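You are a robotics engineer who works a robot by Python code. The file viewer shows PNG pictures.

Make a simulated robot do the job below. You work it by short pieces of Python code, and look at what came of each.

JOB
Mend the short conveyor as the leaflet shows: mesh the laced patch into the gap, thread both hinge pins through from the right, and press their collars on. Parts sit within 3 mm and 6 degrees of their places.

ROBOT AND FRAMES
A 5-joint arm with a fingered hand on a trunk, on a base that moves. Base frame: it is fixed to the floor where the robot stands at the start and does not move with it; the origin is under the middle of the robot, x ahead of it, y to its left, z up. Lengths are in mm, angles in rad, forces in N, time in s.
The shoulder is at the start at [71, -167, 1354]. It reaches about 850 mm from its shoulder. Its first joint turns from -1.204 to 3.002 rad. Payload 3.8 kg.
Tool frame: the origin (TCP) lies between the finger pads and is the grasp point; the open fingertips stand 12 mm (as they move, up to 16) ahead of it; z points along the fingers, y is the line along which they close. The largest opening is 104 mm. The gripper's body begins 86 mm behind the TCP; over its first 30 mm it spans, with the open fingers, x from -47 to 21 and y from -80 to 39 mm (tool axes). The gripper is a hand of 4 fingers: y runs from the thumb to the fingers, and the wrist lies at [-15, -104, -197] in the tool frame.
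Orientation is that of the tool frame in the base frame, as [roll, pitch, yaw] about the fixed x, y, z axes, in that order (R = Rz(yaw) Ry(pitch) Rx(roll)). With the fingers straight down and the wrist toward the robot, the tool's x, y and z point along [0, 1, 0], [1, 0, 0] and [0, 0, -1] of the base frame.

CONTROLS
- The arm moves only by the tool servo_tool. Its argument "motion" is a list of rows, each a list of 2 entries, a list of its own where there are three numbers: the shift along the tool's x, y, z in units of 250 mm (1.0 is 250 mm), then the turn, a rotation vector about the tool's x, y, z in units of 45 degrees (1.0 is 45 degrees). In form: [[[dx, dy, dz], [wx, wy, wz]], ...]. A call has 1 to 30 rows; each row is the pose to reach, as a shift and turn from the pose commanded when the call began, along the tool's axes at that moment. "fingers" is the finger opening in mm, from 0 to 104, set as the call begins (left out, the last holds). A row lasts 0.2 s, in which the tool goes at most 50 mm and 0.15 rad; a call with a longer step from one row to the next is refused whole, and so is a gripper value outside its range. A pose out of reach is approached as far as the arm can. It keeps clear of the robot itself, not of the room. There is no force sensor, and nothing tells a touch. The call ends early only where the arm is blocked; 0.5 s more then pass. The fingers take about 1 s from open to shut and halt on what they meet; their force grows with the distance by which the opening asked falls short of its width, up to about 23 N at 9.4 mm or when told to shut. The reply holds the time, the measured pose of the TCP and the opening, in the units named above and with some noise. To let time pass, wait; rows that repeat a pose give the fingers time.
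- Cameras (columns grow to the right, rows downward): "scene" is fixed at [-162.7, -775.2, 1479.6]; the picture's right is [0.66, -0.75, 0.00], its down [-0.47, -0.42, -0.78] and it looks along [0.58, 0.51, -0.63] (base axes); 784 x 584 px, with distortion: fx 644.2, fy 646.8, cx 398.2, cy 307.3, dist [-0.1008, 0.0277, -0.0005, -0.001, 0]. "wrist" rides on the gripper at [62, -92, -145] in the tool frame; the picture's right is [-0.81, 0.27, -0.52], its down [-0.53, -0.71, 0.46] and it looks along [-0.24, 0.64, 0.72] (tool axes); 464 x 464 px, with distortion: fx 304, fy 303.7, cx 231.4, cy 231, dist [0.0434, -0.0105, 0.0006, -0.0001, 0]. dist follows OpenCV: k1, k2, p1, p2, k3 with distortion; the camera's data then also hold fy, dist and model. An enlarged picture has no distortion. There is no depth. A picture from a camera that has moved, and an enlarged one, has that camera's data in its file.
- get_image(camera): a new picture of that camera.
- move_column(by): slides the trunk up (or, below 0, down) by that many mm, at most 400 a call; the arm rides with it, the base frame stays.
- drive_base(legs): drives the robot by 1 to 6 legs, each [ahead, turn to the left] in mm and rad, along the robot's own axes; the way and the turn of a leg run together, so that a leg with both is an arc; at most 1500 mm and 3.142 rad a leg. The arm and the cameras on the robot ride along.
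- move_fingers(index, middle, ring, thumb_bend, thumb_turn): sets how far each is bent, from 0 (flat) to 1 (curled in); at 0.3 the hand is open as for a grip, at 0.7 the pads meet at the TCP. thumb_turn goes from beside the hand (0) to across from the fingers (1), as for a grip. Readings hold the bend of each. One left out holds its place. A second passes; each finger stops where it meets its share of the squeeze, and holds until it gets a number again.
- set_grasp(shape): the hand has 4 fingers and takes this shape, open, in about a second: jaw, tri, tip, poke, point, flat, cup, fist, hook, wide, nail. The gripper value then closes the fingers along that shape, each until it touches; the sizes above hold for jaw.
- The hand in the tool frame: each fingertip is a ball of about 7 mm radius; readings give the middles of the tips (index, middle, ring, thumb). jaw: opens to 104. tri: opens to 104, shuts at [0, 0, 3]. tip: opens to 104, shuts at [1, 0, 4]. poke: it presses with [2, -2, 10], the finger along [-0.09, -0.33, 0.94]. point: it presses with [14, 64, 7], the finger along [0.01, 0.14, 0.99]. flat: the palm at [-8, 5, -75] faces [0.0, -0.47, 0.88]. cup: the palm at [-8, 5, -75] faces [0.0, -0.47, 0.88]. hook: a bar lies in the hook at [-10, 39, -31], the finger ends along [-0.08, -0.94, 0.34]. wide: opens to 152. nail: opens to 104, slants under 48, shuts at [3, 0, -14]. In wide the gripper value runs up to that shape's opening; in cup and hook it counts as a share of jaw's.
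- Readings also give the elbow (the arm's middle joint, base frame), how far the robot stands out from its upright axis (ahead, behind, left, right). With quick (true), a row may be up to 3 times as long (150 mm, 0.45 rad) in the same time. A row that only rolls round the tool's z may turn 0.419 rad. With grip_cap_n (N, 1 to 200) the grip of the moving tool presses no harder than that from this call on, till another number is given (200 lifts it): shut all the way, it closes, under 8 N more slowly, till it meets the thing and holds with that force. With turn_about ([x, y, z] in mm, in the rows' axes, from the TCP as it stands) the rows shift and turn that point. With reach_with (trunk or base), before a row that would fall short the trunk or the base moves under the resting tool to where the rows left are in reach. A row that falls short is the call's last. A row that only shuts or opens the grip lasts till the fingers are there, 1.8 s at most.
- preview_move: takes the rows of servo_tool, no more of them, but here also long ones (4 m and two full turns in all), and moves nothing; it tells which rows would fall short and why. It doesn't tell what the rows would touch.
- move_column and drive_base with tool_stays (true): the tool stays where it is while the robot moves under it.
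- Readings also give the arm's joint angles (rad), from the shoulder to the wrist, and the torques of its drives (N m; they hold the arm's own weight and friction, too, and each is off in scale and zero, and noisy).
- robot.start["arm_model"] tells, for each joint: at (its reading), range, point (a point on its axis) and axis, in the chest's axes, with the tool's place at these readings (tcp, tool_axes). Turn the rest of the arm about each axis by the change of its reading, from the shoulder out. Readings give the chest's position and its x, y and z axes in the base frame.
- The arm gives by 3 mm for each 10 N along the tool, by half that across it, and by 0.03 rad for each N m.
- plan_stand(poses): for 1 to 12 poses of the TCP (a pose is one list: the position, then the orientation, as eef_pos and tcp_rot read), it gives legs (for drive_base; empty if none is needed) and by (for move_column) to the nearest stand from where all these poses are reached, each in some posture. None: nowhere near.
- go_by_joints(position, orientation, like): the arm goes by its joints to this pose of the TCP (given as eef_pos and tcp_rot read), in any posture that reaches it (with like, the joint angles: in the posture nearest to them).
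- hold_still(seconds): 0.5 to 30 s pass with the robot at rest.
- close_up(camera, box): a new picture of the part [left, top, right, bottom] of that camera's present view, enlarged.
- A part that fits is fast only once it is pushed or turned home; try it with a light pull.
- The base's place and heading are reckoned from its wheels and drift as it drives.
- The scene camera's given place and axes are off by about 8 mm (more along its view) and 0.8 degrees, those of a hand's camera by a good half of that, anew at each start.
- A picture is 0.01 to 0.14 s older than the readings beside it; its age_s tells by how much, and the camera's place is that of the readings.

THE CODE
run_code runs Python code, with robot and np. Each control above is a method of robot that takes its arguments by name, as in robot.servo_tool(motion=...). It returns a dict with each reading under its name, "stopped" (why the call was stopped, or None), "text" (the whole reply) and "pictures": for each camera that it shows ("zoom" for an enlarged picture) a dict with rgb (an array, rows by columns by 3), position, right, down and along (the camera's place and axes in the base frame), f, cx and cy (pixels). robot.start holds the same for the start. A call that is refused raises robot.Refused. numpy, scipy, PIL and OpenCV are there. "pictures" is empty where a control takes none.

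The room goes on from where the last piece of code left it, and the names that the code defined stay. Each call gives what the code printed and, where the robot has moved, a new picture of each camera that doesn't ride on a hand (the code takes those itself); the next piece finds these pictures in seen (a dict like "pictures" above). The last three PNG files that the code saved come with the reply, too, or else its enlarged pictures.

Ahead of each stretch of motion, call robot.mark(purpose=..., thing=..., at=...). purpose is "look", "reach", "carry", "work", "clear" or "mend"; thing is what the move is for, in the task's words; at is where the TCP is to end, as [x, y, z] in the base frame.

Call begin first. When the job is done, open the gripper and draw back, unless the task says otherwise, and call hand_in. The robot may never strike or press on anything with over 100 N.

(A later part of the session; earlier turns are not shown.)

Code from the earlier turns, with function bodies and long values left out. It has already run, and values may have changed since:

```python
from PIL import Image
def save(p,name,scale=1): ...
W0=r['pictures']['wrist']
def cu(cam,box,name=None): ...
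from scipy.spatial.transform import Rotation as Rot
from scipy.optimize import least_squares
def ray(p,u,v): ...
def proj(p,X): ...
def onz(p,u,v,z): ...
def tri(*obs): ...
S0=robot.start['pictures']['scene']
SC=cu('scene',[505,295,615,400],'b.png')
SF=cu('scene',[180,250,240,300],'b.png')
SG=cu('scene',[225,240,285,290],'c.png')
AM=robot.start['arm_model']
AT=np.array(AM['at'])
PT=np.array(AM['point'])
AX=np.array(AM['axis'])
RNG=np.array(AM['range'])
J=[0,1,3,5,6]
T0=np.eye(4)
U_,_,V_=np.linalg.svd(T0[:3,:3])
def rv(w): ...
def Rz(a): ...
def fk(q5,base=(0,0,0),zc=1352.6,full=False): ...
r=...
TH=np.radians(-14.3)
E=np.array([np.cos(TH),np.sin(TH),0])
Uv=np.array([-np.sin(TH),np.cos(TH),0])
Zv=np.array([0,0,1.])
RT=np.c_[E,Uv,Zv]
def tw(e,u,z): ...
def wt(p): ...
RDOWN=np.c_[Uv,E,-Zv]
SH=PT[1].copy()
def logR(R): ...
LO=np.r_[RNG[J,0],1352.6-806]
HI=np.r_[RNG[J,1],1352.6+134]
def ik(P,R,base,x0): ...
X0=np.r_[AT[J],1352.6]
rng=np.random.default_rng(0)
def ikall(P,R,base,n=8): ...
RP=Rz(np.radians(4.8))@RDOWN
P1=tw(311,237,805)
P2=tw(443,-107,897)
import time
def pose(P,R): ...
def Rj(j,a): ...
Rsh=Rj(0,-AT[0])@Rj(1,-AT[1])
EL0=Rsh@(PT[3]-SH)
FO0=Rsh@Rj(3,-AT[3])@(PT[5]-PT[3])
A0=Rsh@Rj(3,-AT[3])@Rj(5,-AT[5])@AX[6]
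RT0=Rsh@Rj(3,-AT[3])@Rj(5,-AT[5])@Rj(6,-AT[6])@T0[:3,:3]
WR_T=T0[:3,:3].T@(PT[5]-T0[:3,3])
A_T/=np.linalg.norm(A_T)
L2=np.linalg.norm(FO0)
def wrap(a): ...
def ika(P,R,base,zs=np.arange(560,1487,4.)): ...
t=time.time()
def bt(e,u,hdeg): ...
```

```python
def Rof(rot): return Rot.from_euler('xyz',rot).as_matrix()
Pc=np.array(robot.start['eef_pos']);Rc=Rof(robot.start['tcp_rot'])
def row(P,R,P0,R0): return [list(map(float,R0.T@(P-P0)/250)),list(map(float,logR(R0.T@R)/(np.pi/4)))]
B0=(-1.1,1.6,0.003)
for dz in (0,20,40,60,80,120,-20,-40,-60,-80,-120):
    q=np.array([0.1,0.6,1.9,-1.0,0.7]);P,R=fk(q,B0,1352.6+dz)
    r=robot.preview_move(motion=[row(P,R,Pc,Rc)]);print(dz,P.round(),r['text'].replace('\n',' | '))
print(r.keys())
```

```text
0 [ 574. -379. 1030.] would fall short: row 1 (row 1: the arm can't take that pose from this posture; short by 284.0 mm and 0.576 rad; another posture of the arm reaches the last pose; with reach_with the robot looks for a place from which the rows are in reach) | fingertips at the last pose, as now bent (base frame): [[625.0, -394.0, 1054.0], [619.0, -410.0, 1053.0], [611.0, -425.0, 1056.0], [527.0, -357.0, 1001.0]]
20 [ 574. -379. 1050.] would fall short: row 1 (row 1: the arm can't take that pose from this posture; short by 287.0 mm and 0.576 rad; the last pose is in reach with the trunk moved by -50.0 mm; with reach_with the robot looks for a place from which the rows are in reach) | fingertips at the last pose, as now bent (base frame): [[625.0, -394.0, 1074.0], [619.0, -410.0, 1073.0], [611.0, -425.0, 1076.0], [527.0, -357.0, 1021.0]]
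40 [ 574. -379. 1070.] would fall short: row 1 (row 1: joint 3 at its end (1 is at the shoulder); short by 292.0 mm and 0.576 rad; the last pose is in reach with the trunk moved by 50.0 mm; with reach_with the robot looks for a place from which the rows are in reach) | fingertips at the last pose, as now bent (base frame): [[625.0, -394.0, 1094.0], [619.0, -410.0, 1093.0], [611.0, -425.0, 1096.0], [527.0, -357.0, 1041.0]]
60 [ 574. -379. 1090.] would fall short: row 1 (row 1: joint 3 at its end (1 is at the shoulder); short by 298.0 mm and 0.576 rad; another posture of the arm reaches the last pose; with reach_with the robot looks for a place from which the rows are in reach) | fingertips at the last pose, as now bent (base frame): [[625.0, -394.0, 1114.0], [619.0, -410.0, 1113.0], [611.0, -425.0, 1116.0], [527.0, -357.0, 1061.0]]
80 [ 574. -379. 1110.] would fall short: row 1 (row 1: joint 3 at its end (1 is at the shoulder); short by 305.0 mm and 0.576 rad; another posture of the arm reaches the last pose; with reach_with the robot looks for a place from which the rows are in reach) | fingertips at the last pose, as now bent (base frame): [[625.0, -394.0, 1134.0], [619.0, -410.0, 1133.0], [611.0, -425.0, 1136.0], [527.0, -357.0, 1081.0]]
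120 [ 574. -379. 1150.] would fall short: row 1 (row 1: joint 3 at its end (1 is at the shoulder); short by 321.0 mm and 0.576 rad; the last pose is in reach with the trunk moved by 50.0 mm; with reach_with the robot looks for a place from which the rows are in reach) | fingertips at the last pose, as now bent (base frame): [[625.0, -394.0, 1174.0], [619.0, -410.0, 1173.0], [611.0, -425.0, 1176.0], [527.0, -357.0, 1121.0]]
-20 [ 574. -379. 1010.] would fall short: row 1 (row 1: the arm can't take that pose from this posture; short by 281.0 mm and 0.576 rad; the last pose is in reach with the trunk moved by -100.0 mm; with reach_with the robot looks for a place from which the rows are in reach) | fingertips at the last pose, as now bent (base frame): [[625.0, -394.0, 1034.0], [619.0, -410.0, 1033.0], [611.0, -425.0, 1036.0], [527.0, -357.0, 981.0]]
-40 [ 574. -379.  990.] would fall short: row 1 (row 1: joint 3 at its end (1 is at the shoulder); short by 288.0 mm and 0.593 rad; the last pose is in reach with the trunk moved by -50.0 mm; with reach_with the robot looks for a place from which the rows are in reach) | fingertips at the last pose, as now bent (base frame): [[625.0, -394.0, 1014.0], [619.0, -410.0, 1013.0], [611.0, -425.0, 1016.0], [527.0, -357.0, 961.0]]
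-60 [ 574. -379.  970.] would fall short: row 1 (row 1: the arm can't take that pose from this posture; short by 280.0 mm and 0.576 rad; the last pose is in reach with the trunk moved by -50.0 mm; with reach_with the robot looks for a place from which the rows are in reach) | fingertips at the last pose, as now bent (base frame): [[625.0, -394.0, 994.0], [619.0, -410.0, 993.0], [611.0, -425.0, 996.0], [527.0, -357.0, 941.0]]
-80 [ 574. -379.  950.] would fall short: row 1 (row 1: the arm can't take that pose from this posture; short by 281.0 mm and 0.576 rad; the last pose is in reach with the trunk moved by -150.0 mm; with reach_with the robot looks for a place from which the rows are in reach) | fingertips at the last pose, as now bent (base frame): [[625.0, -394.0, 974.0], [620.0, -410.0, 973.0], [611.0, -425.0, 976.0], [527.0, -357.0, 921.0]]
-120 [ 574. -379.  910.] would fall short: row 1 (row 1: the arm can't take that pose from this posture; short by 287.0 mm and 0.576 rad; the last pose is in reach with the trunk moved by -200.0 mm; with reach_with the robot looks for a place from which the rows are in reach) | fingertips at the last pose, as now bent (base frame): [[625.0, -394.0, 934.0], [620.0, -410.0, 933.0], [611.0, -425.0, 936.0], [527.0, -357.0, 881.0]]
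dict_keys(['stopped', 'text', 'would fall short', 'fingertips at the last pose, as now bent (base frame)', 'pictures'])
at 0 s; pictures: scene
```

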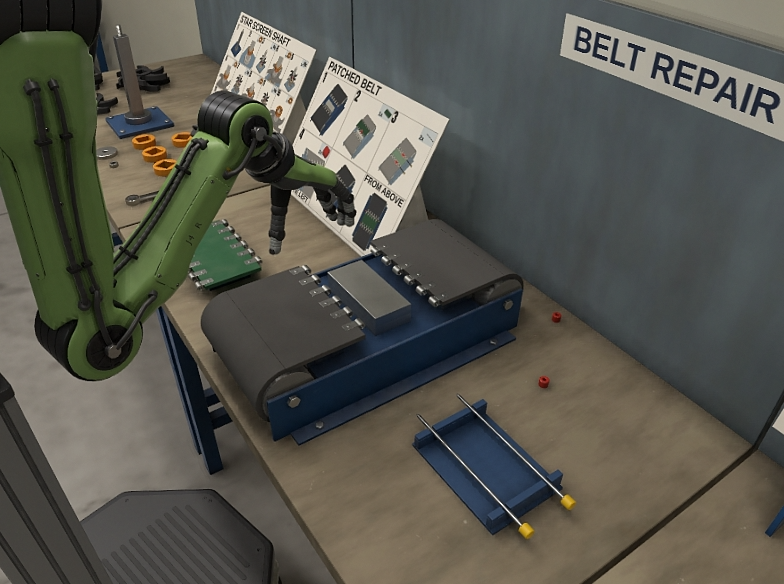

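```python
q0=np.array(robot.start['joint angles'])[J]
Pm,Rm=fk(q0,B0,1352.6);print(Pm-Pc,logR(Rm@Rc.T))
for dz in (0,20,40,50,60,80,120,-20,-40,-50,-60,-80,-120):
    q=np.array([0.1,0.6,1.9,-1.0,0.7])
    rows=[row(*fk(q0+(q-q0)*s,B0,1352.6+dz*s),Pm,Rm) for s in np.linspace(0,1,13)[1:]]
    r=robot.preview_move(motion=rows);print(dz,r['would fall short'])
```

```text
[-0.457  1.219 -0.969] [ 0.002 -0.004  0.004]
Traceback (most recent call last):
  File "code11", line 7, in <module>
    r=robot.preview_move(motion=rows);print(dz,r['would fall short'])
                                               ~^^^^^^^^^^^^^^^^^^^^
KeyError: 'would fall short'
at 0 s; pictures: scene
```

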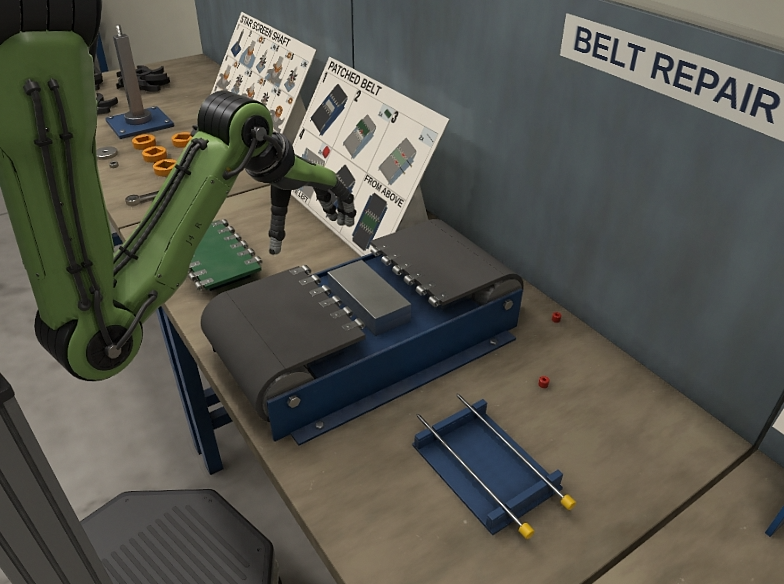

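```python
for dz in (0,20,40,50,60,80,120,-20,-40,-50,-60,-80,-120):
    q=np.array([0.1,0.6,1.9,-1.0,0.7])
    rows=[row(*fk(q0+(q-q0)*s,B0,1352.6+dz*s),Pm,Rm) for s in np.linspace(0,1,13)[1:]]
    r=robot.preview_move(motion=rows);print(dz,r['text'].split('\n')[0][:260])
```

```text
0 every row is in reach
20 every row is in reach
40 would fall short: row 9, 10, 11, 12 (row 9: the arm can't take that pose from this posture; short by 21.0 mm and 0.035 rad; the last pose is in reach with the trunk moved by 50.0 mm; with reach_with the robot looks for a place from which the rows are in reach)
50 would fall short: row 8, 9, 10, 11, 12 (row 8: the arm can't take that pose from this posture; short by 29.0 mm and 0.052 rad; another posture of the arm reaches the last pose; with reach_with the robot looks for a place from which the rows are in reach)
60 would fall short: row 7, 8, 9, 10, 11, 12 (row 7: the arm can't take that pose from this posture; short by 20.0 mm and 0.035 rad; another posture of the arm reaches the last pose; with reach_with the robot looks for a place from which the rows are in reach)
80 would fall short: row 6, 7, 8, 9, 10, 11, 12 (row 6: the arm can't take that pose from this posture; short by 20.0 mm and 0.035 rad; no clear posture reaches the last pose from here; it does with the tool turned by [0.227, 0.105, 0.087] rad about the base axes
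120 would fall short: row 5, 6, 7, 8, 9, 10, 11, 12 (row 5: the arm can't take that pose from this posture; short by 30.0 mm and 0.052 rad; the last pose is in reach with the trunk moved by 50.0 mm; with reach_with the robot looks for a place from which the rows a
-20 every row is in reach
-40 would fall short: row 10, 11, 12 (row 10: the arm can't take that pose from this posture; short by 17.0 mm and 0.052 rad; the last pose is in reach with the trunk moved by -50.0 mm; with reach_with the robot looks for a place from which the rows are in reach)
-50 would fall short: row 9, 10, 11, 12 (row 9: the arm can't take that pose from this posture; short by 24.0 mm and 0.07 rad; the last pose is in reach with the trunk moved by -50.0 mm; with reach_with the robot looks for a place from which the rows are in reach)
-60 would fall short: row 8, 9, 10, 11, 12 (row 8: the arm can't take that pose from this posture; short by 15.0 mm and 0.052 rad; the last pose is in reach with the trunk moved by -50.0 mm; with reach_with the robot looks for a place from which the rows are in re
-80 would fall short: row 7, 8, 9, 10, 11, 12 (row 7: the arm can't take that pose from this posture; short by 24.0 mm and 0.07 rad; the last pose is in reach with the trunk moved by -150.0 mm; with reach_with the robot looks for a place from which the rows are in
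-120 would fall short: row 5, 6, 7, 8, 9, 10, 11, 12 (row 5: the arm can't take that pose from this posture; short by 8.0 mm and 0.035 rad; no clear posture reaches the last pose from here; it does with the base -100.0 mm ahead and 0.0 to the left and the trunk mov
at 0 s; pictures: scene
```

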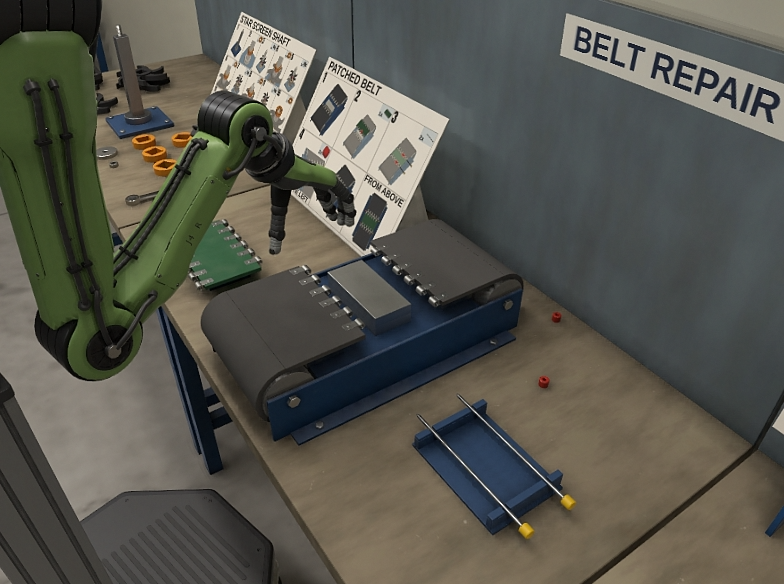

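```python
print('leaflet',wt(tri((S0,449,117),(W0,337.5,2.5))[0]),wt(onz(S0,290,190,772)),wt(onz(S0,345,243,772)),wt(onz(W0,166.5,193.5,785)),wt(onz(W0,5,38,785)))
print('wall',wt(onz(S0,530,280,772)),wt(onz(S0,750,447,772)),'collars',wt(onz(SC,372,108,785)),wt(onz(SC,302,466,785)))
print('frame',wt(onz(S0,275,441,772)),wt(onz(S0,518,326,772)),[wt(onz(S0,268,401,z)) for z in (840,850,860)],wt(onz(S0,300,444,772)))
ZT=775
BOX=[(182,790,-1500,1500,0,ZT),(190,700,-212,-2,0,888),(770,2000,-1500,1500,0,2500),(375,476,-520,-325,0,ZT+38)]
def clear(pts,rad,boxes=None,leaf=True):
    p=pts@RT;m=np.full(len(p),1e9)
    for b in (BOX if boxes is None else boxes):
        lo=np.array(b[0::2]);hi=np.array(b[1::2])
        d=np.maximum(lo-p,p-hi);m=np.minimum(m,np.linalg.norm(np.maximum(d,0),axis=1)+np.minimum(d.max(1),0))
    if leaf:
        dl=np.maximum.reduce([-( (p[:,0]-565)*0.87-(p[:,2]-ZT)*0.5), 25-p[:,1], p[:,2]-1030]);m=np.minimum(m,dl)
    return m-rad
HANDP=np.array([[0,0,-100],[-20,-20,-120],[0,-50,-90],[62,-92,-145],[-15,-70,-155],[-10,20,-75]]);HANDR=np.array([28,32,22,28,42,25])
def armclear(x,base):
    P,R,pts=fk(x[:5],base,x[5],True)
    s,el,w=pts[1],pts[2],pts[3]
    Q=np.array([s+(el-s)*t for t in (0,.33,.66,1)]+[el+(w-el)*t for t in (.25,.5,.75,1)])
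    rad=np.array([75,70,62,58,50,48,45,45])
    return min(clear(Q,rad).min(),clear(HANDP@R.T+P,HANDR).min())
def marg(x): return min((x[:5]-LO[:5]).min(),(HI[:5]-x[:5]).min(),x[2]-0.3)
ZS=np.arange(1000,1487,8.)
def good(P,R,base,mj=.12,mc=12,zmax=1460):
    return [x for x in ika(P,R,base,ZS) if marg(x)>mj and x[5]<zmax and armclear(x,base)>mc]
def Rpick(beta,yaw):
    d=Rz(yaw)@E;z=d*np.sin(beta)-Zv*np.cos(beta);y=np.cross(Zv,d);return np.c_[np.cross(y,z),y,z]
def Rplace(beta,rho):
    y=E*np.cos(rho)+Zv*np.sin(rho);c=-Uv;w=np.cross(y,c)
    z=c*np.cos(beta)-w*np.sin(beta);return np.c_[np.cross(y,z),y,z]
print(Rplace(.7,-np.pi/2).T@-Uv,Rpick(.7,0).T@-Zv)
C1=tw(605,-347,ZT+9);C2=tw(733,-248,ZT+9);K1=tw(383,4,882);K2=tw(503,4,882)
t=time.time()
for beta in (15,40):
  for e in (30,-50):
    us=list(range(50,551,100));print('beta',beta,'e',e,us)
    for h in range(-60,76,15):
        o=[]
        for u in us:
            b=bt(e,u,h);be=np.radians(beta)
            k=[sum(bool(good(K,Rplace(be,np.radians(r)),b)) for r in range(-130,31,10)) for K in (K1,K2)]
            c=[sum(bool(good(C,Rpick(be,np.radians(y)),b)) for y in range(-130,41,10)) for C in (C1,C2)]
            o.append('%2d,%2d/%2d,%2d'%(*k,*c))
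        print('%4d'%h,' | '.join(o))
print(time.time()-t)
```

```text
leaflet [ 698.355   30.819 1051.68 ] [561.928 419.353 772.   ] [553.991 160.276 772.   ] [580.894  40.736 785.   ] [583.01  328.326 785.   ]
wall [ 774.218 -139.031  772.   ] [ 762.667 -608.448  772.   ] collars [ 730.854 -249.487  785.   ] [ 604.005 -348.915  785.   ]
frame [ 217.476 -215.738  772.   ] [ 666.588 -223.471  772.   ] [array([ 222.281, -203.724,  840.   ]), array([ 219.334, -212.912,  850.   ]), array([ 216.387, -222.099,  860.   ])] [ 244.19  -240.009  772.   ]
[0.644 0.    0.765] [0.644 0.    0.765]
beta 15 e 30 [50, 150, 250, 350, 450, 550]
 -60  0, 0/ 0, 0 |  0, 0/ 0, 0 |  0, 0/ 0, 0 |  0, 0/ 0, 0 |  0, 0/ 0, 0 |  0, 0/ 0, 0
 -45  0, 0/ 0, 0 |  0, 0/ 0, 0 |  0, 0/ 0, 0 |  0, 0/ 0, 0 |  0, 0/ 0, 0 |  0, 0/ 0, 0
 -30  0, 0/ 0, 0 |  0, 0/ 0, 0 |  0, 0/ 0, 0 |  0, 0/ 0, 0 |  0, 0/ 0, 0 |  0, 0/ 0, 0
 -15  0, 0/ 0, 0 |  0, 0/ 0, 0 |  0, 0/ 0, 0 |  0, 0/ 0, 0 |  0, 0/ 0, 0 |  0, 0/ 0, 0
   0  0, 0/ 2, 0 |  0, 0/ 3, 0 |  0, 0/ 1, 0 |  0, 0/ 0, 0 |  0, 0/ 0, 0 |  5, 0/ 0, 0
  15  0, 0/ 9, 0 |  0, 0/ 7, 0 |  0, 0/ 4, 0 |  0, 0/ 0, 0 |  0, 3/ 0, 0 |  6, 8/ 0, 0
  30  0, 0/ 9, 0 |  0, 0/ 9, 0 |  0, 0/ 4, 0 |  0, 0/ 0, 0 |  5, 8/ 0, 0 |  3, 7/ 0, 0
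  45  0, 0/10, 0 |  0, 0/ 4, 0 |  0, 0/ 0, 0 |  3, 6/ 0, 0 |  2, 3/ 0, 0 |  0, 2/ 0, 0
  60  0, 0/ 0, 0 |  0, 1/ 1, 0 |  1, 3/ 0, 0 |  1, 2/ 0, 0 |  0, 1/ 0, 0 |  0, 1/ 0, 0
  75  0, 1/ 6, 0 |  0, 2/ 1, 0 |  1, 2/ 0, 0 |  0, 1/ 0, 0 |  0, 0/ 0, 0 |  1, 0/ 0, 0
beta 15 e -50 [50, 150, 250, 350, 450, 550]
 -60  0, 0/ 0, 0 |  0, 0/ 0, 0 |  0, 0/ 0, 0 |  0, 0/ 0, 0 |  0, 0/ 0, 0 |  0, 0/ 0, 0
 -45  0, 0/ 0, 0 |  0, 0/ 0, 0 |  0, 0/ 0, 0 |  0, 0/ 0, 0 |  0, 0/ 0, 0 |  0, 0/ 0, 0
 -30  0, 0/ 0, 0 |  0, 0/ 0, 0 |  0, 0/ 0, 0 |  0, 0/ 0, 0 |  0, 0/ 0, 0 |  0, 0/ 0, 0
 -15  0, 0/ 0, 0 |  0, 0/ 0, 0 |  0, 0/ 0, 0 |  0, 0/ 0, 0 |  0, 0/ 0, 0 |  0, 0/ 0, 0
   0  0, 0/ 0, 0 |  0, 0/ 0, 0 |  0, 0/ 0, 0 |  0, 0/ 0, 0 |  0, 0/ 0, 0 |  5, 0/ 0, 0
  15  0, 0/ 4, 0 |  0, 0/ 3, 0 |  0, 0/ 0, 0 |  0, 0/ 0, 0 |  3, 0/ 0, 0 |  8, 9/ 0, 0
  30  0, 0/ 8, 0 |  0, 0/ 4, 0 |  0, 0/ 0, 0 |  0, 0/ 0, 0 |  7,10/ 0, 0 |  6, 9/ 0, 0
  45  0, 0/ 8, 0 |  0, 0/ 3, 0 |  0, 0/ 0, 0 |  5,10/ 0, 0 |  3, 7/ 0, 0 |  2, 3/ 0, 0
  60  0, 0/ 2, 0 |  1, 4/ 0, 0 |  2, 5/ 0, 0 |  2, 4/ 0, 0 |  1, 3/ 0, 0 |  0, 1/ 0, 0
  75  0, 2/ 2, 0 |  1, 2/ 1, 0 |  2, 4/ 0, 0 |  0, 3/ 0, 0 |  1, 2/ 0, 0 |  1, 0/ 0, 0
beta 40 e 30 [50, 150, 250, 350, 450, 550]
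 -60  0, 0/ 0, 0 |  0, 0/ 0, 0 |  0, 0/ 0, 0 |  0, 0/ 0, 0 |  0, 0/ 0, 0 |  0, 0/ 0, 0
 -45  0, 0/ 0, 0 |  0, 0/ 0, 0 |  0, 0/ 0, 0 |  0, 0/ 0, 0 |  0, 0/ 0, 0 |  0, 0/ 0, 0
 -30  0, 0/ 0, 0 |  0, 0/ 0, 0 |  0, 0/ 0, 0 |  0, 0/ 0, 0 |  0, 0/ 0, 0 |  3, 0/ 0, 0
 -15  0, 0/ 0, 0 |  0, 0/ 0, 0 |  0, 0/ 0, 0 |  0, 0/ 0, 0 |  0, 0/ 0, 0 |  5, 0/ 0, 0
   0  0, 0/ 1, 0 |  0, 0/ 2, 0 |  0, 0/ 0, 0 |  0, 0/ 0, 0 |  1, 1/ 0, 0 |  4, 6/ 0, 0
  15  0, 0/ 9, 0 |  0, 0/ 7, 0 |  0, 0/ 5, 0 |  0, 0/ 1, 0 |  4, 6/ 0, 0 |  2, 5/ 0, 0
  30  0, 0/10, 0 |  0, 0/ 7, 0 |  0, 0/ 3, 0 |  3, 6/ 0, 0 |  1, 2/ 0, 0 |  0, 1/ 0, 0
  45  0, 0/ 4, 1 |  0, 0/ 0, 0 |  1, 3/ 0, 0 |  1, 2/ 0, 0 |  0, 1/ 0, 0 |  0, 0/ 0, 0
  60  0, 0/ 0, 0 |  0, 1/ 1, 0 |  1, 1/ 0, 0 |  0, 1/ 0, 0 |  0, 0/ 0, 0 |  0, 0/ 0, 0
  75  1, 1/ 0, 0 |  1, 2/ 0, 0 |  0, 1/ 0, 0 |  0, 0/ 0, 0 |  0, 0/ 0, 0 |  0, 0/ 0, 0
beta 40 e -50 [50, 150, 250, 350, 450, 550]
 -60  0, 0/ 0, 0 |  0, 0/ 0, 0 |  0, 0/ 0, 0 |  0, 0/ 0, 0 |  0, 0/ 0, 0 |  0, 0/ 0, 0
 -45  0, 0/ 0, 0 |  0, 0/ 0, 0 |  0, 0/ 0, 0 |  0, 0/ 0, 0 |  0, 0/ 0, 0 |  0, 0/ 0, 0
 -30  0, 0/ 0, 0 |  0, 0/ 0, 0 |  0, 0/ 0, 0 |  0, 0/ 0, 0 |  0, 0/ 0, 0 |  0, 0/ 0, 0
 -15  0, 0/ 0, 0 |  0, 0/ 0, 0 |  0, 0/ 0, 0 |  0, 0/ 0, 0 |  0, 0/ 0, 0 |  4, 0/ 0, 0
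   0  0, 0/ 0, 0 |  0, 0/ 0, 0 |  0, 0/ 0, 0 |  0, 0/ 0, 0 |  1, 0/ 0, 0 |  6, 5/ 0, 0
  15  0, 0/ 6, 0 |  0, 0/ 4, 0 |  0, 0/ 2, 0 |  0, 0/ 0, 0 |  5, 8/ 0, 0 |  3, 6/ 0, 0
  30  0, 0/ 9, 0 |  0, 0/ 6, 0 |  0, 0/ 3, 0 |  5, 8/ 0, 0 |  2, 4/ 0, 0 |  1, 2/ 0, 0
  45  0, 0/ 5, 0 |  0, 0/ 0, 0 |  2, 5/ 0, 0 |  2, 3/ 0, 0 |  1, 2/ 0, 0 |  0, 1/ 0, 0
  60  1, 1/ 0, 0 |  0, 3/ 2, 0 |  2, 3/ 0, 0 |  0, 1/ 0, 0 |  0, 0/ 0, 0 |  0, 0/ 0, 0
  75  1, 2/ 0, 0 |  1, 3/ 0, 0 |  0, 1/ 0, 0 |  0, 0/ 0, 0 |  0, 0/ 0, 0 |  0, 0/ 0, 0
35.88213276863098
at 0 s; pictures: none, as the robot has not moved
```

```python
OCT=np.array([[272,130],[100,309],[-100,309],[-272,130],[-272,-130],[-100,-309],[100,-309],[272,-130]],float)
LEGS=[tw(221,405,0)[:2],tw(221,470,0)[:2],tw(221,-600,0)[:2]]
def baseclear(b):
    m=1e9
    for L in LEGS:
        p=Rz(-b[2])[:2,:2]@(L-np.array(b[:2]))
        d=[]
        for i in range(8):
            a,c=OCT[i],OCT[(i+1)%8];t=(c-a)/np.linalg.norm(c-a);n=np.array([t[1],-t[0]]);d.append((p-a)@n)
        m=min(m,max(d)-20)
    return m
res=[]
t=time.time()
for e in range(-220,41,20):
  for u in range(-100,621,20):
    for h in range(-20,101,5):
        b=bt(e,u,h)
        if baseclear(b)<15: continue
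        s1=good(P1,RP,b,zmax=1370)
        if not s1: continue
        s2=good(P2,RP,b)
        if s2: res.append((e,u,h,s1[0],s2[0],baseclear(b)))
print(time.time()-t,len(res))
res.sort(key=lambda r:-min(marg(r[3]),marg(r[4])))
for r in res[:40]: print(r[:3],r[3].round(2),r[4].round(2),round(r[5]),round(armclear(r[3],bt(*r[:3]))),round(armclear(r[4],bt(*r[:3]))))
```

```text
31.67105197906494 344
(-220, 200, 60) [  -0.58    0.8     1.91   -1.1     1.5  1330.16] [  -0.8     1.01    0.75    0.2     1.77 1447.61] 174 81 59
(-220, 180, 60) [  -0.5     0.75    1.91   -1.16    1.42 1325.25] [  -0.81    1.02    0.83    0.13    1.78 1452.49] 180 80 59
(-200, 260, 55) [  -0.74    0.96    2.05   -1.08    1.63 1302.17] [  -0.81    1.04    0.7     0.31    1.73 1430.95] 135 81 59
(-200, 220, 55) [  -0.58    0.79    2.04   -1.17    1.42 1305.54] [  -0.81    1.04    0.85    0.16    1.73 1446.08] 143 81 59
(-220, 160, 60) [  -0.44    0.71    1.93   -1.22    1.36 1316.87] [  -0.82    1.03    0.9     0.05    1.79 1454.73] 186 80 59
(-200, 200, 55) [  -0.5     0.73    2.05   -1.24    1.34 1297.98] [  -0.82    1.05    0.92    0.08    1.74 1449.89] 146 80 59
(-200, 180, 55) [  -0.43    0.69    2.07   -1.32    1.28 1286.35] [  -0.82    1.06    1.      0.01    1.75 1451.23] 150 80 59
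(-180, 260, 50) [  -0.64    0.84    2.13   -1.18    1.41 1287.77] [  -0.83    1.08    0.87    0.19    1.7  1435.38] 108 80 59
(-180, 280, 50) [  -0.74    0.95    2.14   -1.13    1.55 1284.15] [  -0.83    1.08    0.8     0.27    1.7  1427.72] 106 81 59
(-180, 240, 50) [  -0.6     0.79    2.16   -1.23    1.36 1283.71] [  -0.83    1.08    0.95    0.12    1.7  1440.64] 110 82 59
(-220, 140, 60) [  -0.38    0.68    1.95   -1.29    1.31 1305.15] [  -0.83    1.05    0.98   -0.02    1.81 1454.29] 191 80 59
(-180, 220, 50) [  -0.49    0.7     2.17   -1.32    1.24 1272.44] [  -0.83    1.09    1.02    0.05    1.71 1443.58] 112 80 59
(-200, 160, 55) [  -0.36    0.65    2.1    -1.4     1.22 1270.63] [  -0.84    1.08    1.08   -0.06    1.77 1450.08] 154 80 59
(-180, 200, 50) [  -0.42    0.65    2.2    -1.41    1.17 1256.85] [  -0.84    1.1     1.09   -0.02    1.72 1444.22] 123 79 59
(-220, 120, 60) [  -0.31    0.65    1.97   -1.36    1.26 1290.08] [  -0.85    1.07    1.07   -0.09    1.84 1451.16] 197 80 59
(-200, 140, 55) [  -0.29    0.61    2.13   -1.49    1.16 1250.39] [  -0.85    1.1     1.16   -0.13    1.8  1446.43] 167 61 59
(-220, 240, 60) [  -0.75    0.95    1.94   -1.02    1.69 1323.12] [  -0.8     1.01    0.59    0.35    1.77 1429.7 ] 163 81 59
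(-220, 260, 55) [  -0.64    0.84    1.89   -0.99    1.49 1334.8 ] [  -0.86    1.11    0.71    0.32    1.81 1406.73] 155 80 59
(-160, 300, 45) [  -0.72    0.92    2.22   -1.16    1.44 1270.29] [  -0.85    1.13    0.89    0.24    1.68 1420.92] 77 80 59
(-160, 280, 45) [  -0.64    0.81    2.22   -1.22    1.32 1271.15] [  -0.85    1.13    0.96    0.16    1.68 1427.66] 77 80 59
(-220, 240, 55) [  -0.6     0.81    1.91   -1.03    1.44 1334.88] [  -0.86    1.11    0.79    0.24    1.81 1415.65] 158 84 59
(-220, 280, 55) [  -0.74    0.95    1.92   -0.95    1.62 1325.28] [  -0.86    1.11    0.63    0.4     1.81 1394.86] 151 80 59
(-220, 220, 55) [  -0.53    0.76    1.91   -1.08    1.37 1331.36] [  -0.86    1.12    0.86    0.17    1.82 1421.9 ] 162 83 59
(-180, 260, 55) [  -0.87    1.12    2.21   -1.17    1.82 1267.74] [  -0.76    0.98    0.67    0.31    1.65 1454.8 ] 115 81 59
(-200, 280, 50) [  -0.64    0.83    1.99   -1.03    1.41 1317.94] [  -0.87    1.15    0.8     0.28    1.78 1404.84] 126 80 59
(-200, 300, 50) [  -0.73    0.94    2.01   -0.99    1.54 1310.18] [  -0.87    1.15    0.72    0.36    1.78 1394.39] 124 80 59
(-200, 260, 50) [  -0.6     0.8     2.01   -1.08    1.37 1315.54] [  -0.87    1.15    0.88    0.2     1.78 1412.59] 128 83 59
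(-220, 200, 55) [  -0.45    0.7     1.92   -1.15    1.29 1322.32] [  -0.87    1.13    0.94    0.09    1.83 1425.66] 166 80 59
(-220, 100, 60) [  -0.24    0.62    2.     -1.44    1.21 1271.24] [  -0.87    1.1     1.15   -0.16    1.88 1445.41] 202 72 59
(-200, 120, 55) [  -0.2     0.58    2.17   -1.61    1.1  1224.61] [  -0.87    1.13    1.24   -0.2     1.84 1440.33] 183 33 59
(-220, 40, 65) [  -0.15    0.61    1.98   -1.56    1.23 1251.62] [  -0.87    1.07    1.21   -0.28    1.93 1455.07] 237 43 59
(-200, 220, 50) [  -0.45    0.67    2.04   -1.23    1.2  1297.61] [  -0.88    1.16    1.03    0.06    1.8  1420.87] 132 80 59
(-180, 180, 50) [  -0.33    0.61    2.24   -1.52    1.11 1235.88] [  -0.85    1.11    1.17   -0.09    1.74 1442.55] 138 56 59
(-220, 180, 55) [  -0.39    0.66    1.94   -1.22    1.24 1310.15] [  -0.88    1.14    1.01    0.02    1.85 1427.06] 170 80 59
(-180, 300, 45) [  -0.63    0.8     2.06   -1.06    1.31 1305.24] [  -0.88    1.19    0.89    0.25    1.75 1399.35] 97 80 59
(-180, 280, 45) [  -0.58    0.75    2.09   -1.12    1.25 1300.22] [  -0.88    1.2     0.96    0.18    1.76 1406.25] 97 81 59
(-200, 200, 50) [  -0.38    0.63    2.08   -1.31    1.15 1281.71] [  -0.89    1.18    1.1    -0.01    1.81 1421.64] 136 80 59
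(-180, 240, 45) [  -0.44    0.64    2.15   -1.29    1.1  1275.3 ] [  -0.89    1.21    1.11    0.03    1.77 1413.28] 108 80 59
(-200, 240, 60) [  -0.86    1.09    2.09   -1.12    1.86 1290.56] [  -0.74    0.95    0.56    0.36    1.69 1454.44] 144 81 59
(-100, 360, 0) [  -0.23   -0.08    1.84   -0.97   -0.13 1355.3 ] [  -0.89    2.18    1.49    0.14    2.12 1193.12] 29 80 59
at 0 s; pictures: none, as the robot has not moved
```

```python
t=time.time()
be=np.radians(30)
for e in (100,20,-60,-140,-220):
    us=list(range(-350,451,100));print('e',e,us)
    for h in range(15,136,15):
        o=[]
        for u in us:
            b=bt(e,u,h)
            if baseclear(b)<10: o.append('     xx    ');continue
            k=[sum(bool(good(K,Rplace(be,np.radians(r)),b)) for r in range(-150,1,10)) if u>-200 else 0 for K in (K1,K2)]
            c=[sum(bool(good(C,Rpick(be,np.radians(y)),b)) for y in range(-140,61,10)) if u<300 else 0 for C in (C1,C2)]
            o.append('%2d,%2d/%2d,%2d'%(*k,*c))
        print('%4d'%h,' | '.join(o))
print(time.time()-t)
```

```text
e 100 [-350, -250, -150, -50, 50, 150, 250, 350, 450]
  15      xx     |  0, 0/ 0, 0 |  0, 0/13, 0 |  0, 0/13, 0 |  0, 0/11, 0 |      xx     |      xx     |      xx     |      xx    
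  30      xx     |  0, 0/11, 0 |  0, 0/10, 0 |  0, 0/ 7, 0 |  0, 0/ 7, 0 |      xx     |      xx     |      xx     |      xx    
  45      xx     |  0, 0/ 7, 0 |  0, 0/ 5, 0 |  0, 0/ 5, 0 |  0, 0/ 6, 0 |      xx     |      xx     |      xx     |      xx    
  60      xx     |  0, 0/ 4, 0 |  0, 0/ 3, 0 |  0, 0/ 3, 0 |  0, 0/ 0, 0 |      xx     |      xx     |      xx     |      xx    
  75      xx     |  0, 0/ 2, 0 |  0, 0/ 2, 0 |  0, 0/ 0, 0 |  0, 0/ 0, 0 |      xx     |      xx     |      xx     |      xx    
  90      xx     |  0, 0/ 1, 0 |  0, 0/ 0, 0 |  0, 0/ 0, 0 |  0, 1/ 0, 0 |      xx     |      xx     |      xx     |      xx    
 105      xx     |  0, 0/ 0, 0 |  0, 0/ 0, 0 |  0, 0/ 0, 0 |  0, 1/ 0, 0 |      xx     |      xx     |      xx     |      xx    
 120      xx     |  0, 0/ 0, 0 |  0, 0/ 0, 0 |  0, 1/ 0, 0 |  0, 1/ 0, 0 |      xx     |      xx     |      xx     |      xx    
 135      xx     |  0, 0/ 0, 0 |  0, 0/ 0, 0 |  0, 0/ 0, 0 |  1, 0/ 0, 0 |      xx     |      xx     |      xx     |      xx    
e 20 [-350, -250, -150, -50, 50, 150, 250, 350, 450]
  15      xx     |  0, 0/ 1, 0 |  0, 0/ 6, 0 |  0, 0/10, 0 |  0, 0/10, 0 |  0, 0/ 7, 0 |      xx     |      xx     |      xx    
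  30      xx     |  0, 0/13, 0 |  0, 0/14, 0 |  0, 0/12, 0 |  0, 0/12, 0 |      xx     |      xx     |      xx     |      xx    
  45      xx     |  0, 0/12, 0 |  0, 0/ 8, 0 |  0, 0/ 8, 0 |  0, 0/ 8, 0 |  0, 0/ 0, 0 |      xx     |      xx     |      xx    
  60      xx     |  0, 0/ 7, 0 |  0, 0/ 6, 0 |  0, 1/ 4, 0 |  0, 0/ 0, 0 |  0, 1/ 4, 0 |      xx     |      xx     |      xx    
  75      xx     |  0, 0/ 4, 0 |  0, 0/ 1, 0 |  0, 1/ 0, 0 |  0, 1/ 1, 0 |      xx     |      xx     |      xx     |      xx    
  90  0, 0/ 3, 0 |  0, 0/ 0, 0 |  0, 0/ 0, 0 |  0, 0/ 0, 0 |  0, 1/ 0, 0 |  1, 2/ 0, 0 |      xx     |      xx     |      xx    
 105      xx     |  0, 0/ 0, 0 |  0, 1/ 0, 0 |  1, 0/ 0, 0 |  1, 1/ 0, 0 |  0, 2/ 0, 0 |      xx     |      xx     |      xx    
 120  0, 0/ 0, 0 |  0, 0/ 0, 0 |  0, 1/ 0, 0 |  0, 1/ 0, 0 |  1, 2/ 0, 0 |      xx     |      xx     |      xx     |      xx    
 135  0, 0/ 0, 0 |  0, 0/ 0, 0 |  0, 0/ 0, 0 |  0, 0/ 0, 0 |  0, 0/ 0, 0 |      xx     |      xx     |      xx     |      xx    
e -60 [-350, -250, -150, -50, 50, 150, 250, 350, 450]
  15  0, 0/ 1, 0 |  0, 0/ 0, 0 |  0, 0/ 0, 0 |  0, 0/ 3, 0 |  0, 0/ 4, 0 |  0, 0/ 4, 0 |  0, 0/ 1, 0 |      xx     |      xx    
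  30  0, 0/ 0, 0 |  0, 0/ 9, 0 |  0, 0/11, 0 |  0, 0/10, 0 |  0, 0/ 9, 0 |  0, 0/ 6, 0 |  0, 0/ 2, 0 |      xx     |      xx    
  45  0, 0/14, 0 |  0, 0/14, 0 |  0, 0/12, 0 |  0, 0/12, 0 |  0, 0/ 8, 0 |  0, 0/ 3, 0 |  2, 7/ 0, 0 |      xx     |      xx    
  60  0, 0/14, 0 |  0, 0/11, 0 |  0, 0/ 8, 0 |  0, 0/ 0, 0 |  0, 2/ 0, 0 |  0, 3/ 1, 0 |      xx     |      xx     |      xx    
  75  0, 0/ 9, 0 |  0, 0/ 7, 0 |  0, 0/ 0, 0 |  0, 1/ 4, 0 |  0, 1/ 4, 0 |  1, 3/ 0, 0 |  1, 2/ 0, 0 |      xx     |      xx    
  90  0, 0/ 1, 0 |  0, 0/ 1, 0 |  0, 2/ 1, 0 |  1, 1/ 1, 0 |  0, 2/ 0, 0 |  1, 3/ 0, 0 |      xx     |      xx     |      xx    
 105  0, 0/ 3, 0 |  0, 0/ 0, 0 |  0, 2/ 0, 0 |  1, 2/ 0, 0 |  1, 3/ 0, 0 |  1, 3/ 0, 0 |      xx     |      xx     |      xx    
 120  0, 0/ 1, 0 |  0, 0/ 0, 0 |  1, 2/ 0, 0 |  1, 2/ 0, 0 |  2, 2/ 0, 0 |  2, 2/ 0, 0 |      xx     |      xx     |      xx    
 135  0, 0/ 0, 0 |  0, 0/ 0, 0 |  0, 0/ 0, 0 |  0, 0/ 0, 0 |  0, 0/ 0, 0 |  0, 0/ 0, 0 |      xx     |      xx     |      xx    
e -140 [-350, -250, -150, -50, 50, 150, 250, 350, 450]
  15  0, 0/ 0, 0 |  0, 0/ 0, 0 |  0, 0/ 0, 0 |  0, 0/ 0, 0 |  0, 0/ 1, 0 |  0, 0/ 0, 0 |  0, 0/ 0, 0 |  0, 0/ 0, 0 |  8, 0/ 0, 0
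  30  0, 0/ 1, 0 |  0, 0/ 3, 0 |  0, 0/ 5, 0 |  0, 0/ 5, 0 |  0, 0/ 5, 0 |  0, 0/ 2, 0 |  0, 0/ 0, 0 |  6, 1/ 0, 0 |  9,11/ 0, 0
  45  0, 0/ 9, 0 |  0, 0/10, 0 |  0, 0/ 9, 0 |  0, 0/ 8, 0 |  0, 0/ 5, 0 |  0, 0/ 2, 0 |  4, 9/ 0, 0 |  5,11/ 0, 0 |  3, 5/ 0, 0
  60  0, 0/13, 0 |  0, 0/12, 0 |  0, 0/ 9, 0 |  0, 0/ 5, 0 |  0, 3/ 1, 0 |  2, 6/ 0, 0 |  4, 7/ 0, 0 |  2, 4/ 0, 0 |  1, 2/ 0, 0
  75  0, 0/12, 0 |  0, 0/ 5, 0 |  0, 0/ 0, 0 |  1, 2/ 0, 0 |  1, 4/ 1, 0 |  3, 4/ 0, 0 |  1, 4/ 0, 0 |  0, 2/ 0, 0 |  1, 1/ 0, 0
  90  0, 0/ 1, 0 |  0, 0/ 0, 0 |  1, 2/ 3, 0 |  1, 3/ 1, 0 |  2, 5/ 0, 0 |  2, 5/ 0, 0 |  1, 3/ 0, 0 |  1, 1/ 0, 0 |  0, 0/ 0, 0
 105  0, 0/ 2, 0 |  0, 0/ 3, 0 |  1, 3/ 1, 0 |  1, 4/ 0, 0 |  2, 3/ 0, 0 |  2, 3/ 0, 0 |  1, 2/ 0, 0 |  0, 0/ 0, 0 |  0, 0/ 0, 0
 120  0, 0/ 1, 0 |  0, 0/ 0, 0 |  2, 0/ 0, 0 |  2, 0/ 0, 0 |  2, 0/ 0, 0 |  3, 0/ 0, 0 |  1, 0/ 0, 0 |  0, 0/ 0, 0 |  0, 0/ 0, 0
 135  0, 0/ 0, 0 |  0, 0/ 0, 0 |  0, 0/ 0, 0 |  0, 0/ 0, 0 |  0, 0/ 0, 0 |  0, 0/ 0, 0 |  0, 0/ 0, 0 |  0, 0/ 0, 0 |  0, 0/ 0, 0
e -220 [-350, -250, -150, -50, 50, 150, 250, 350, 450]
  15  0, 0/ 0, 0 |  0, 0/ 0, 0 |  0, 0/ 0, 0 |  0, 0/ 0, 0 |  0, 0/ 0, 0 |  0, 0/ 0, 0 |  0, 0/ 0, 0 |  0, 0/ 0, 0 |  1, 0/ 0, 0
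  30  0, 0/ 1, 0 |  0, 0/ 1, 0 |  0, 0/ 0, 0 |  0, 0/ 1, 0 |  0, 0/ 0, 0 |  0, 0/ 0, 0 |  0, 0/ 0, 0 |  8, 0/ 0, 0 | 10, 6/ 0, 0
  45  0, 0/ 3, 0 |  0, 0/ 5, 0 |  0, 0/ 4, 0 |  0, 0/ 4, 0 |  0, 0/ 1, 0 |  0, 0/ 0, 0 |  8, 6/ 0, 0 |  8,11/ 0, 0 |  4, 6/ 0, 0
  60  0, 0/ 7, 0 |  0, 0/ 6, 0 |  0, 0/ 5, 0 |  0, 0/ 3, 0 |  3, 0/ 0, 0 |  4, 9/ 0, 0 |  6, 8/ 0, 0 |  3, 5/ 0, 0 |  2, 2/ 0, 0
  75  0, 0/ 6, 0 |  0, 0/ 4, 0 |  1, 0/ 2, 0 |  2, 3/ 0, 0 |  2, 5/ 0, 0 |  3, 6/ 0, 0 |  3, 5/ 0, 0 |  2, 3/ 0, 0 |  1, 1/ 0, 0
  90  0, 0/ 1, 0 |  0, 0/ 1, 0 |  2, 4/ 1, 0 |  2, 5/ 0, 0 |  3, 5/ 0, 0 |  4, 4/ 0, 0 |  2, 4/ 0, 0 |  1, 1/ 0, 0 |  0, 2/ 0, 0
 105  0, 0/ 2, 0 |  0, 0/ 0, 0 |  3, 3/ 0, 0 |  3, 2/ 0, 0 |  4, 2/ 0, 0 |  4, 1/ 0, 0 |  2, 1/ 0, 0 |  0, 0/ 0, 0 |  0, 0/ 0, 0
 120  0, 0/ 1, 0 |  0, 0/ 0, 0 |  1, 0/ 0, 0 |  1, 0/ 0, 0 |  0, 0/ 0, 0 |  1, 0/ 0, 0 |  2, 0/ 0, 0 |  0, 0/ 0, 0 |  0, 0/ 0, 0
 135  0, 0/ 0, 0 |  0, 0/ 0, 0 |  0, 0/ 0, 0 |  0, 0/ 0, 0 |  0, 0/ 0, 0 |  0, 0/ 0, 0 |  0, 0/ 0, 0 |  0, 0/ 0, 0 |  0, 0/ 0, 0
42.43386960029602
at 0 s; pictures: none, as the robot has not moved
```

```python
from PIL import ImageDraw
def over(p,name,pts=(),segs=(),circ=(),scale=1,col=(255,0,255)):
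    im=Image.fromarray(p['rgb'].astype(np.uint8))
    if scale!=1: im=im.resize((int(im.width*scale),int(im.height*scale)),Image.LANCZOS)
    d=ImageDraw.Draw(im);f=lambda X:(proj(p,X)+.5)*scale-.5
    for X in pts:
        u,v=f(X)[0];d.line([u-4,v,u+4,v],fill=col);d.line([u,v-4,u,v+4],fill=col)
    for A,B in segs:
        q=f(np.linspace(A,B,6));d.line([tuple(a) for a in q],fill=(0,255,255))
    for X,r in circ:
        u,v=f(X)[0];rr=r*p['f']*scale/((np.array(X)-p['position'])@p['along']);d.ellipse([u-rr,v-rr,u+rr,v+rr],outline=col)
    im.save(name)
tips0=np.array(robot.start['fingertips'])@Rc.T+Pc
SH0=cu('scene',[262,190,372,272]);over(SH0,'a.png',pts=tips0,circ=[(t,7) for t in tips0])
WT0=cu('wrist',[155,375,235,455]);over(WT0,'b.png',pts=tips0,circ=[(t,7) for t in tips0],scale=1.5)
WI0=cu('wrist',[215,180,305,270]);over(WI0,'c.png',pts=tips0,circ=[(t,7) for t in tips0],scale=2)
```

```text
at 0 s; pictures: a.png, b.png, c.png
```

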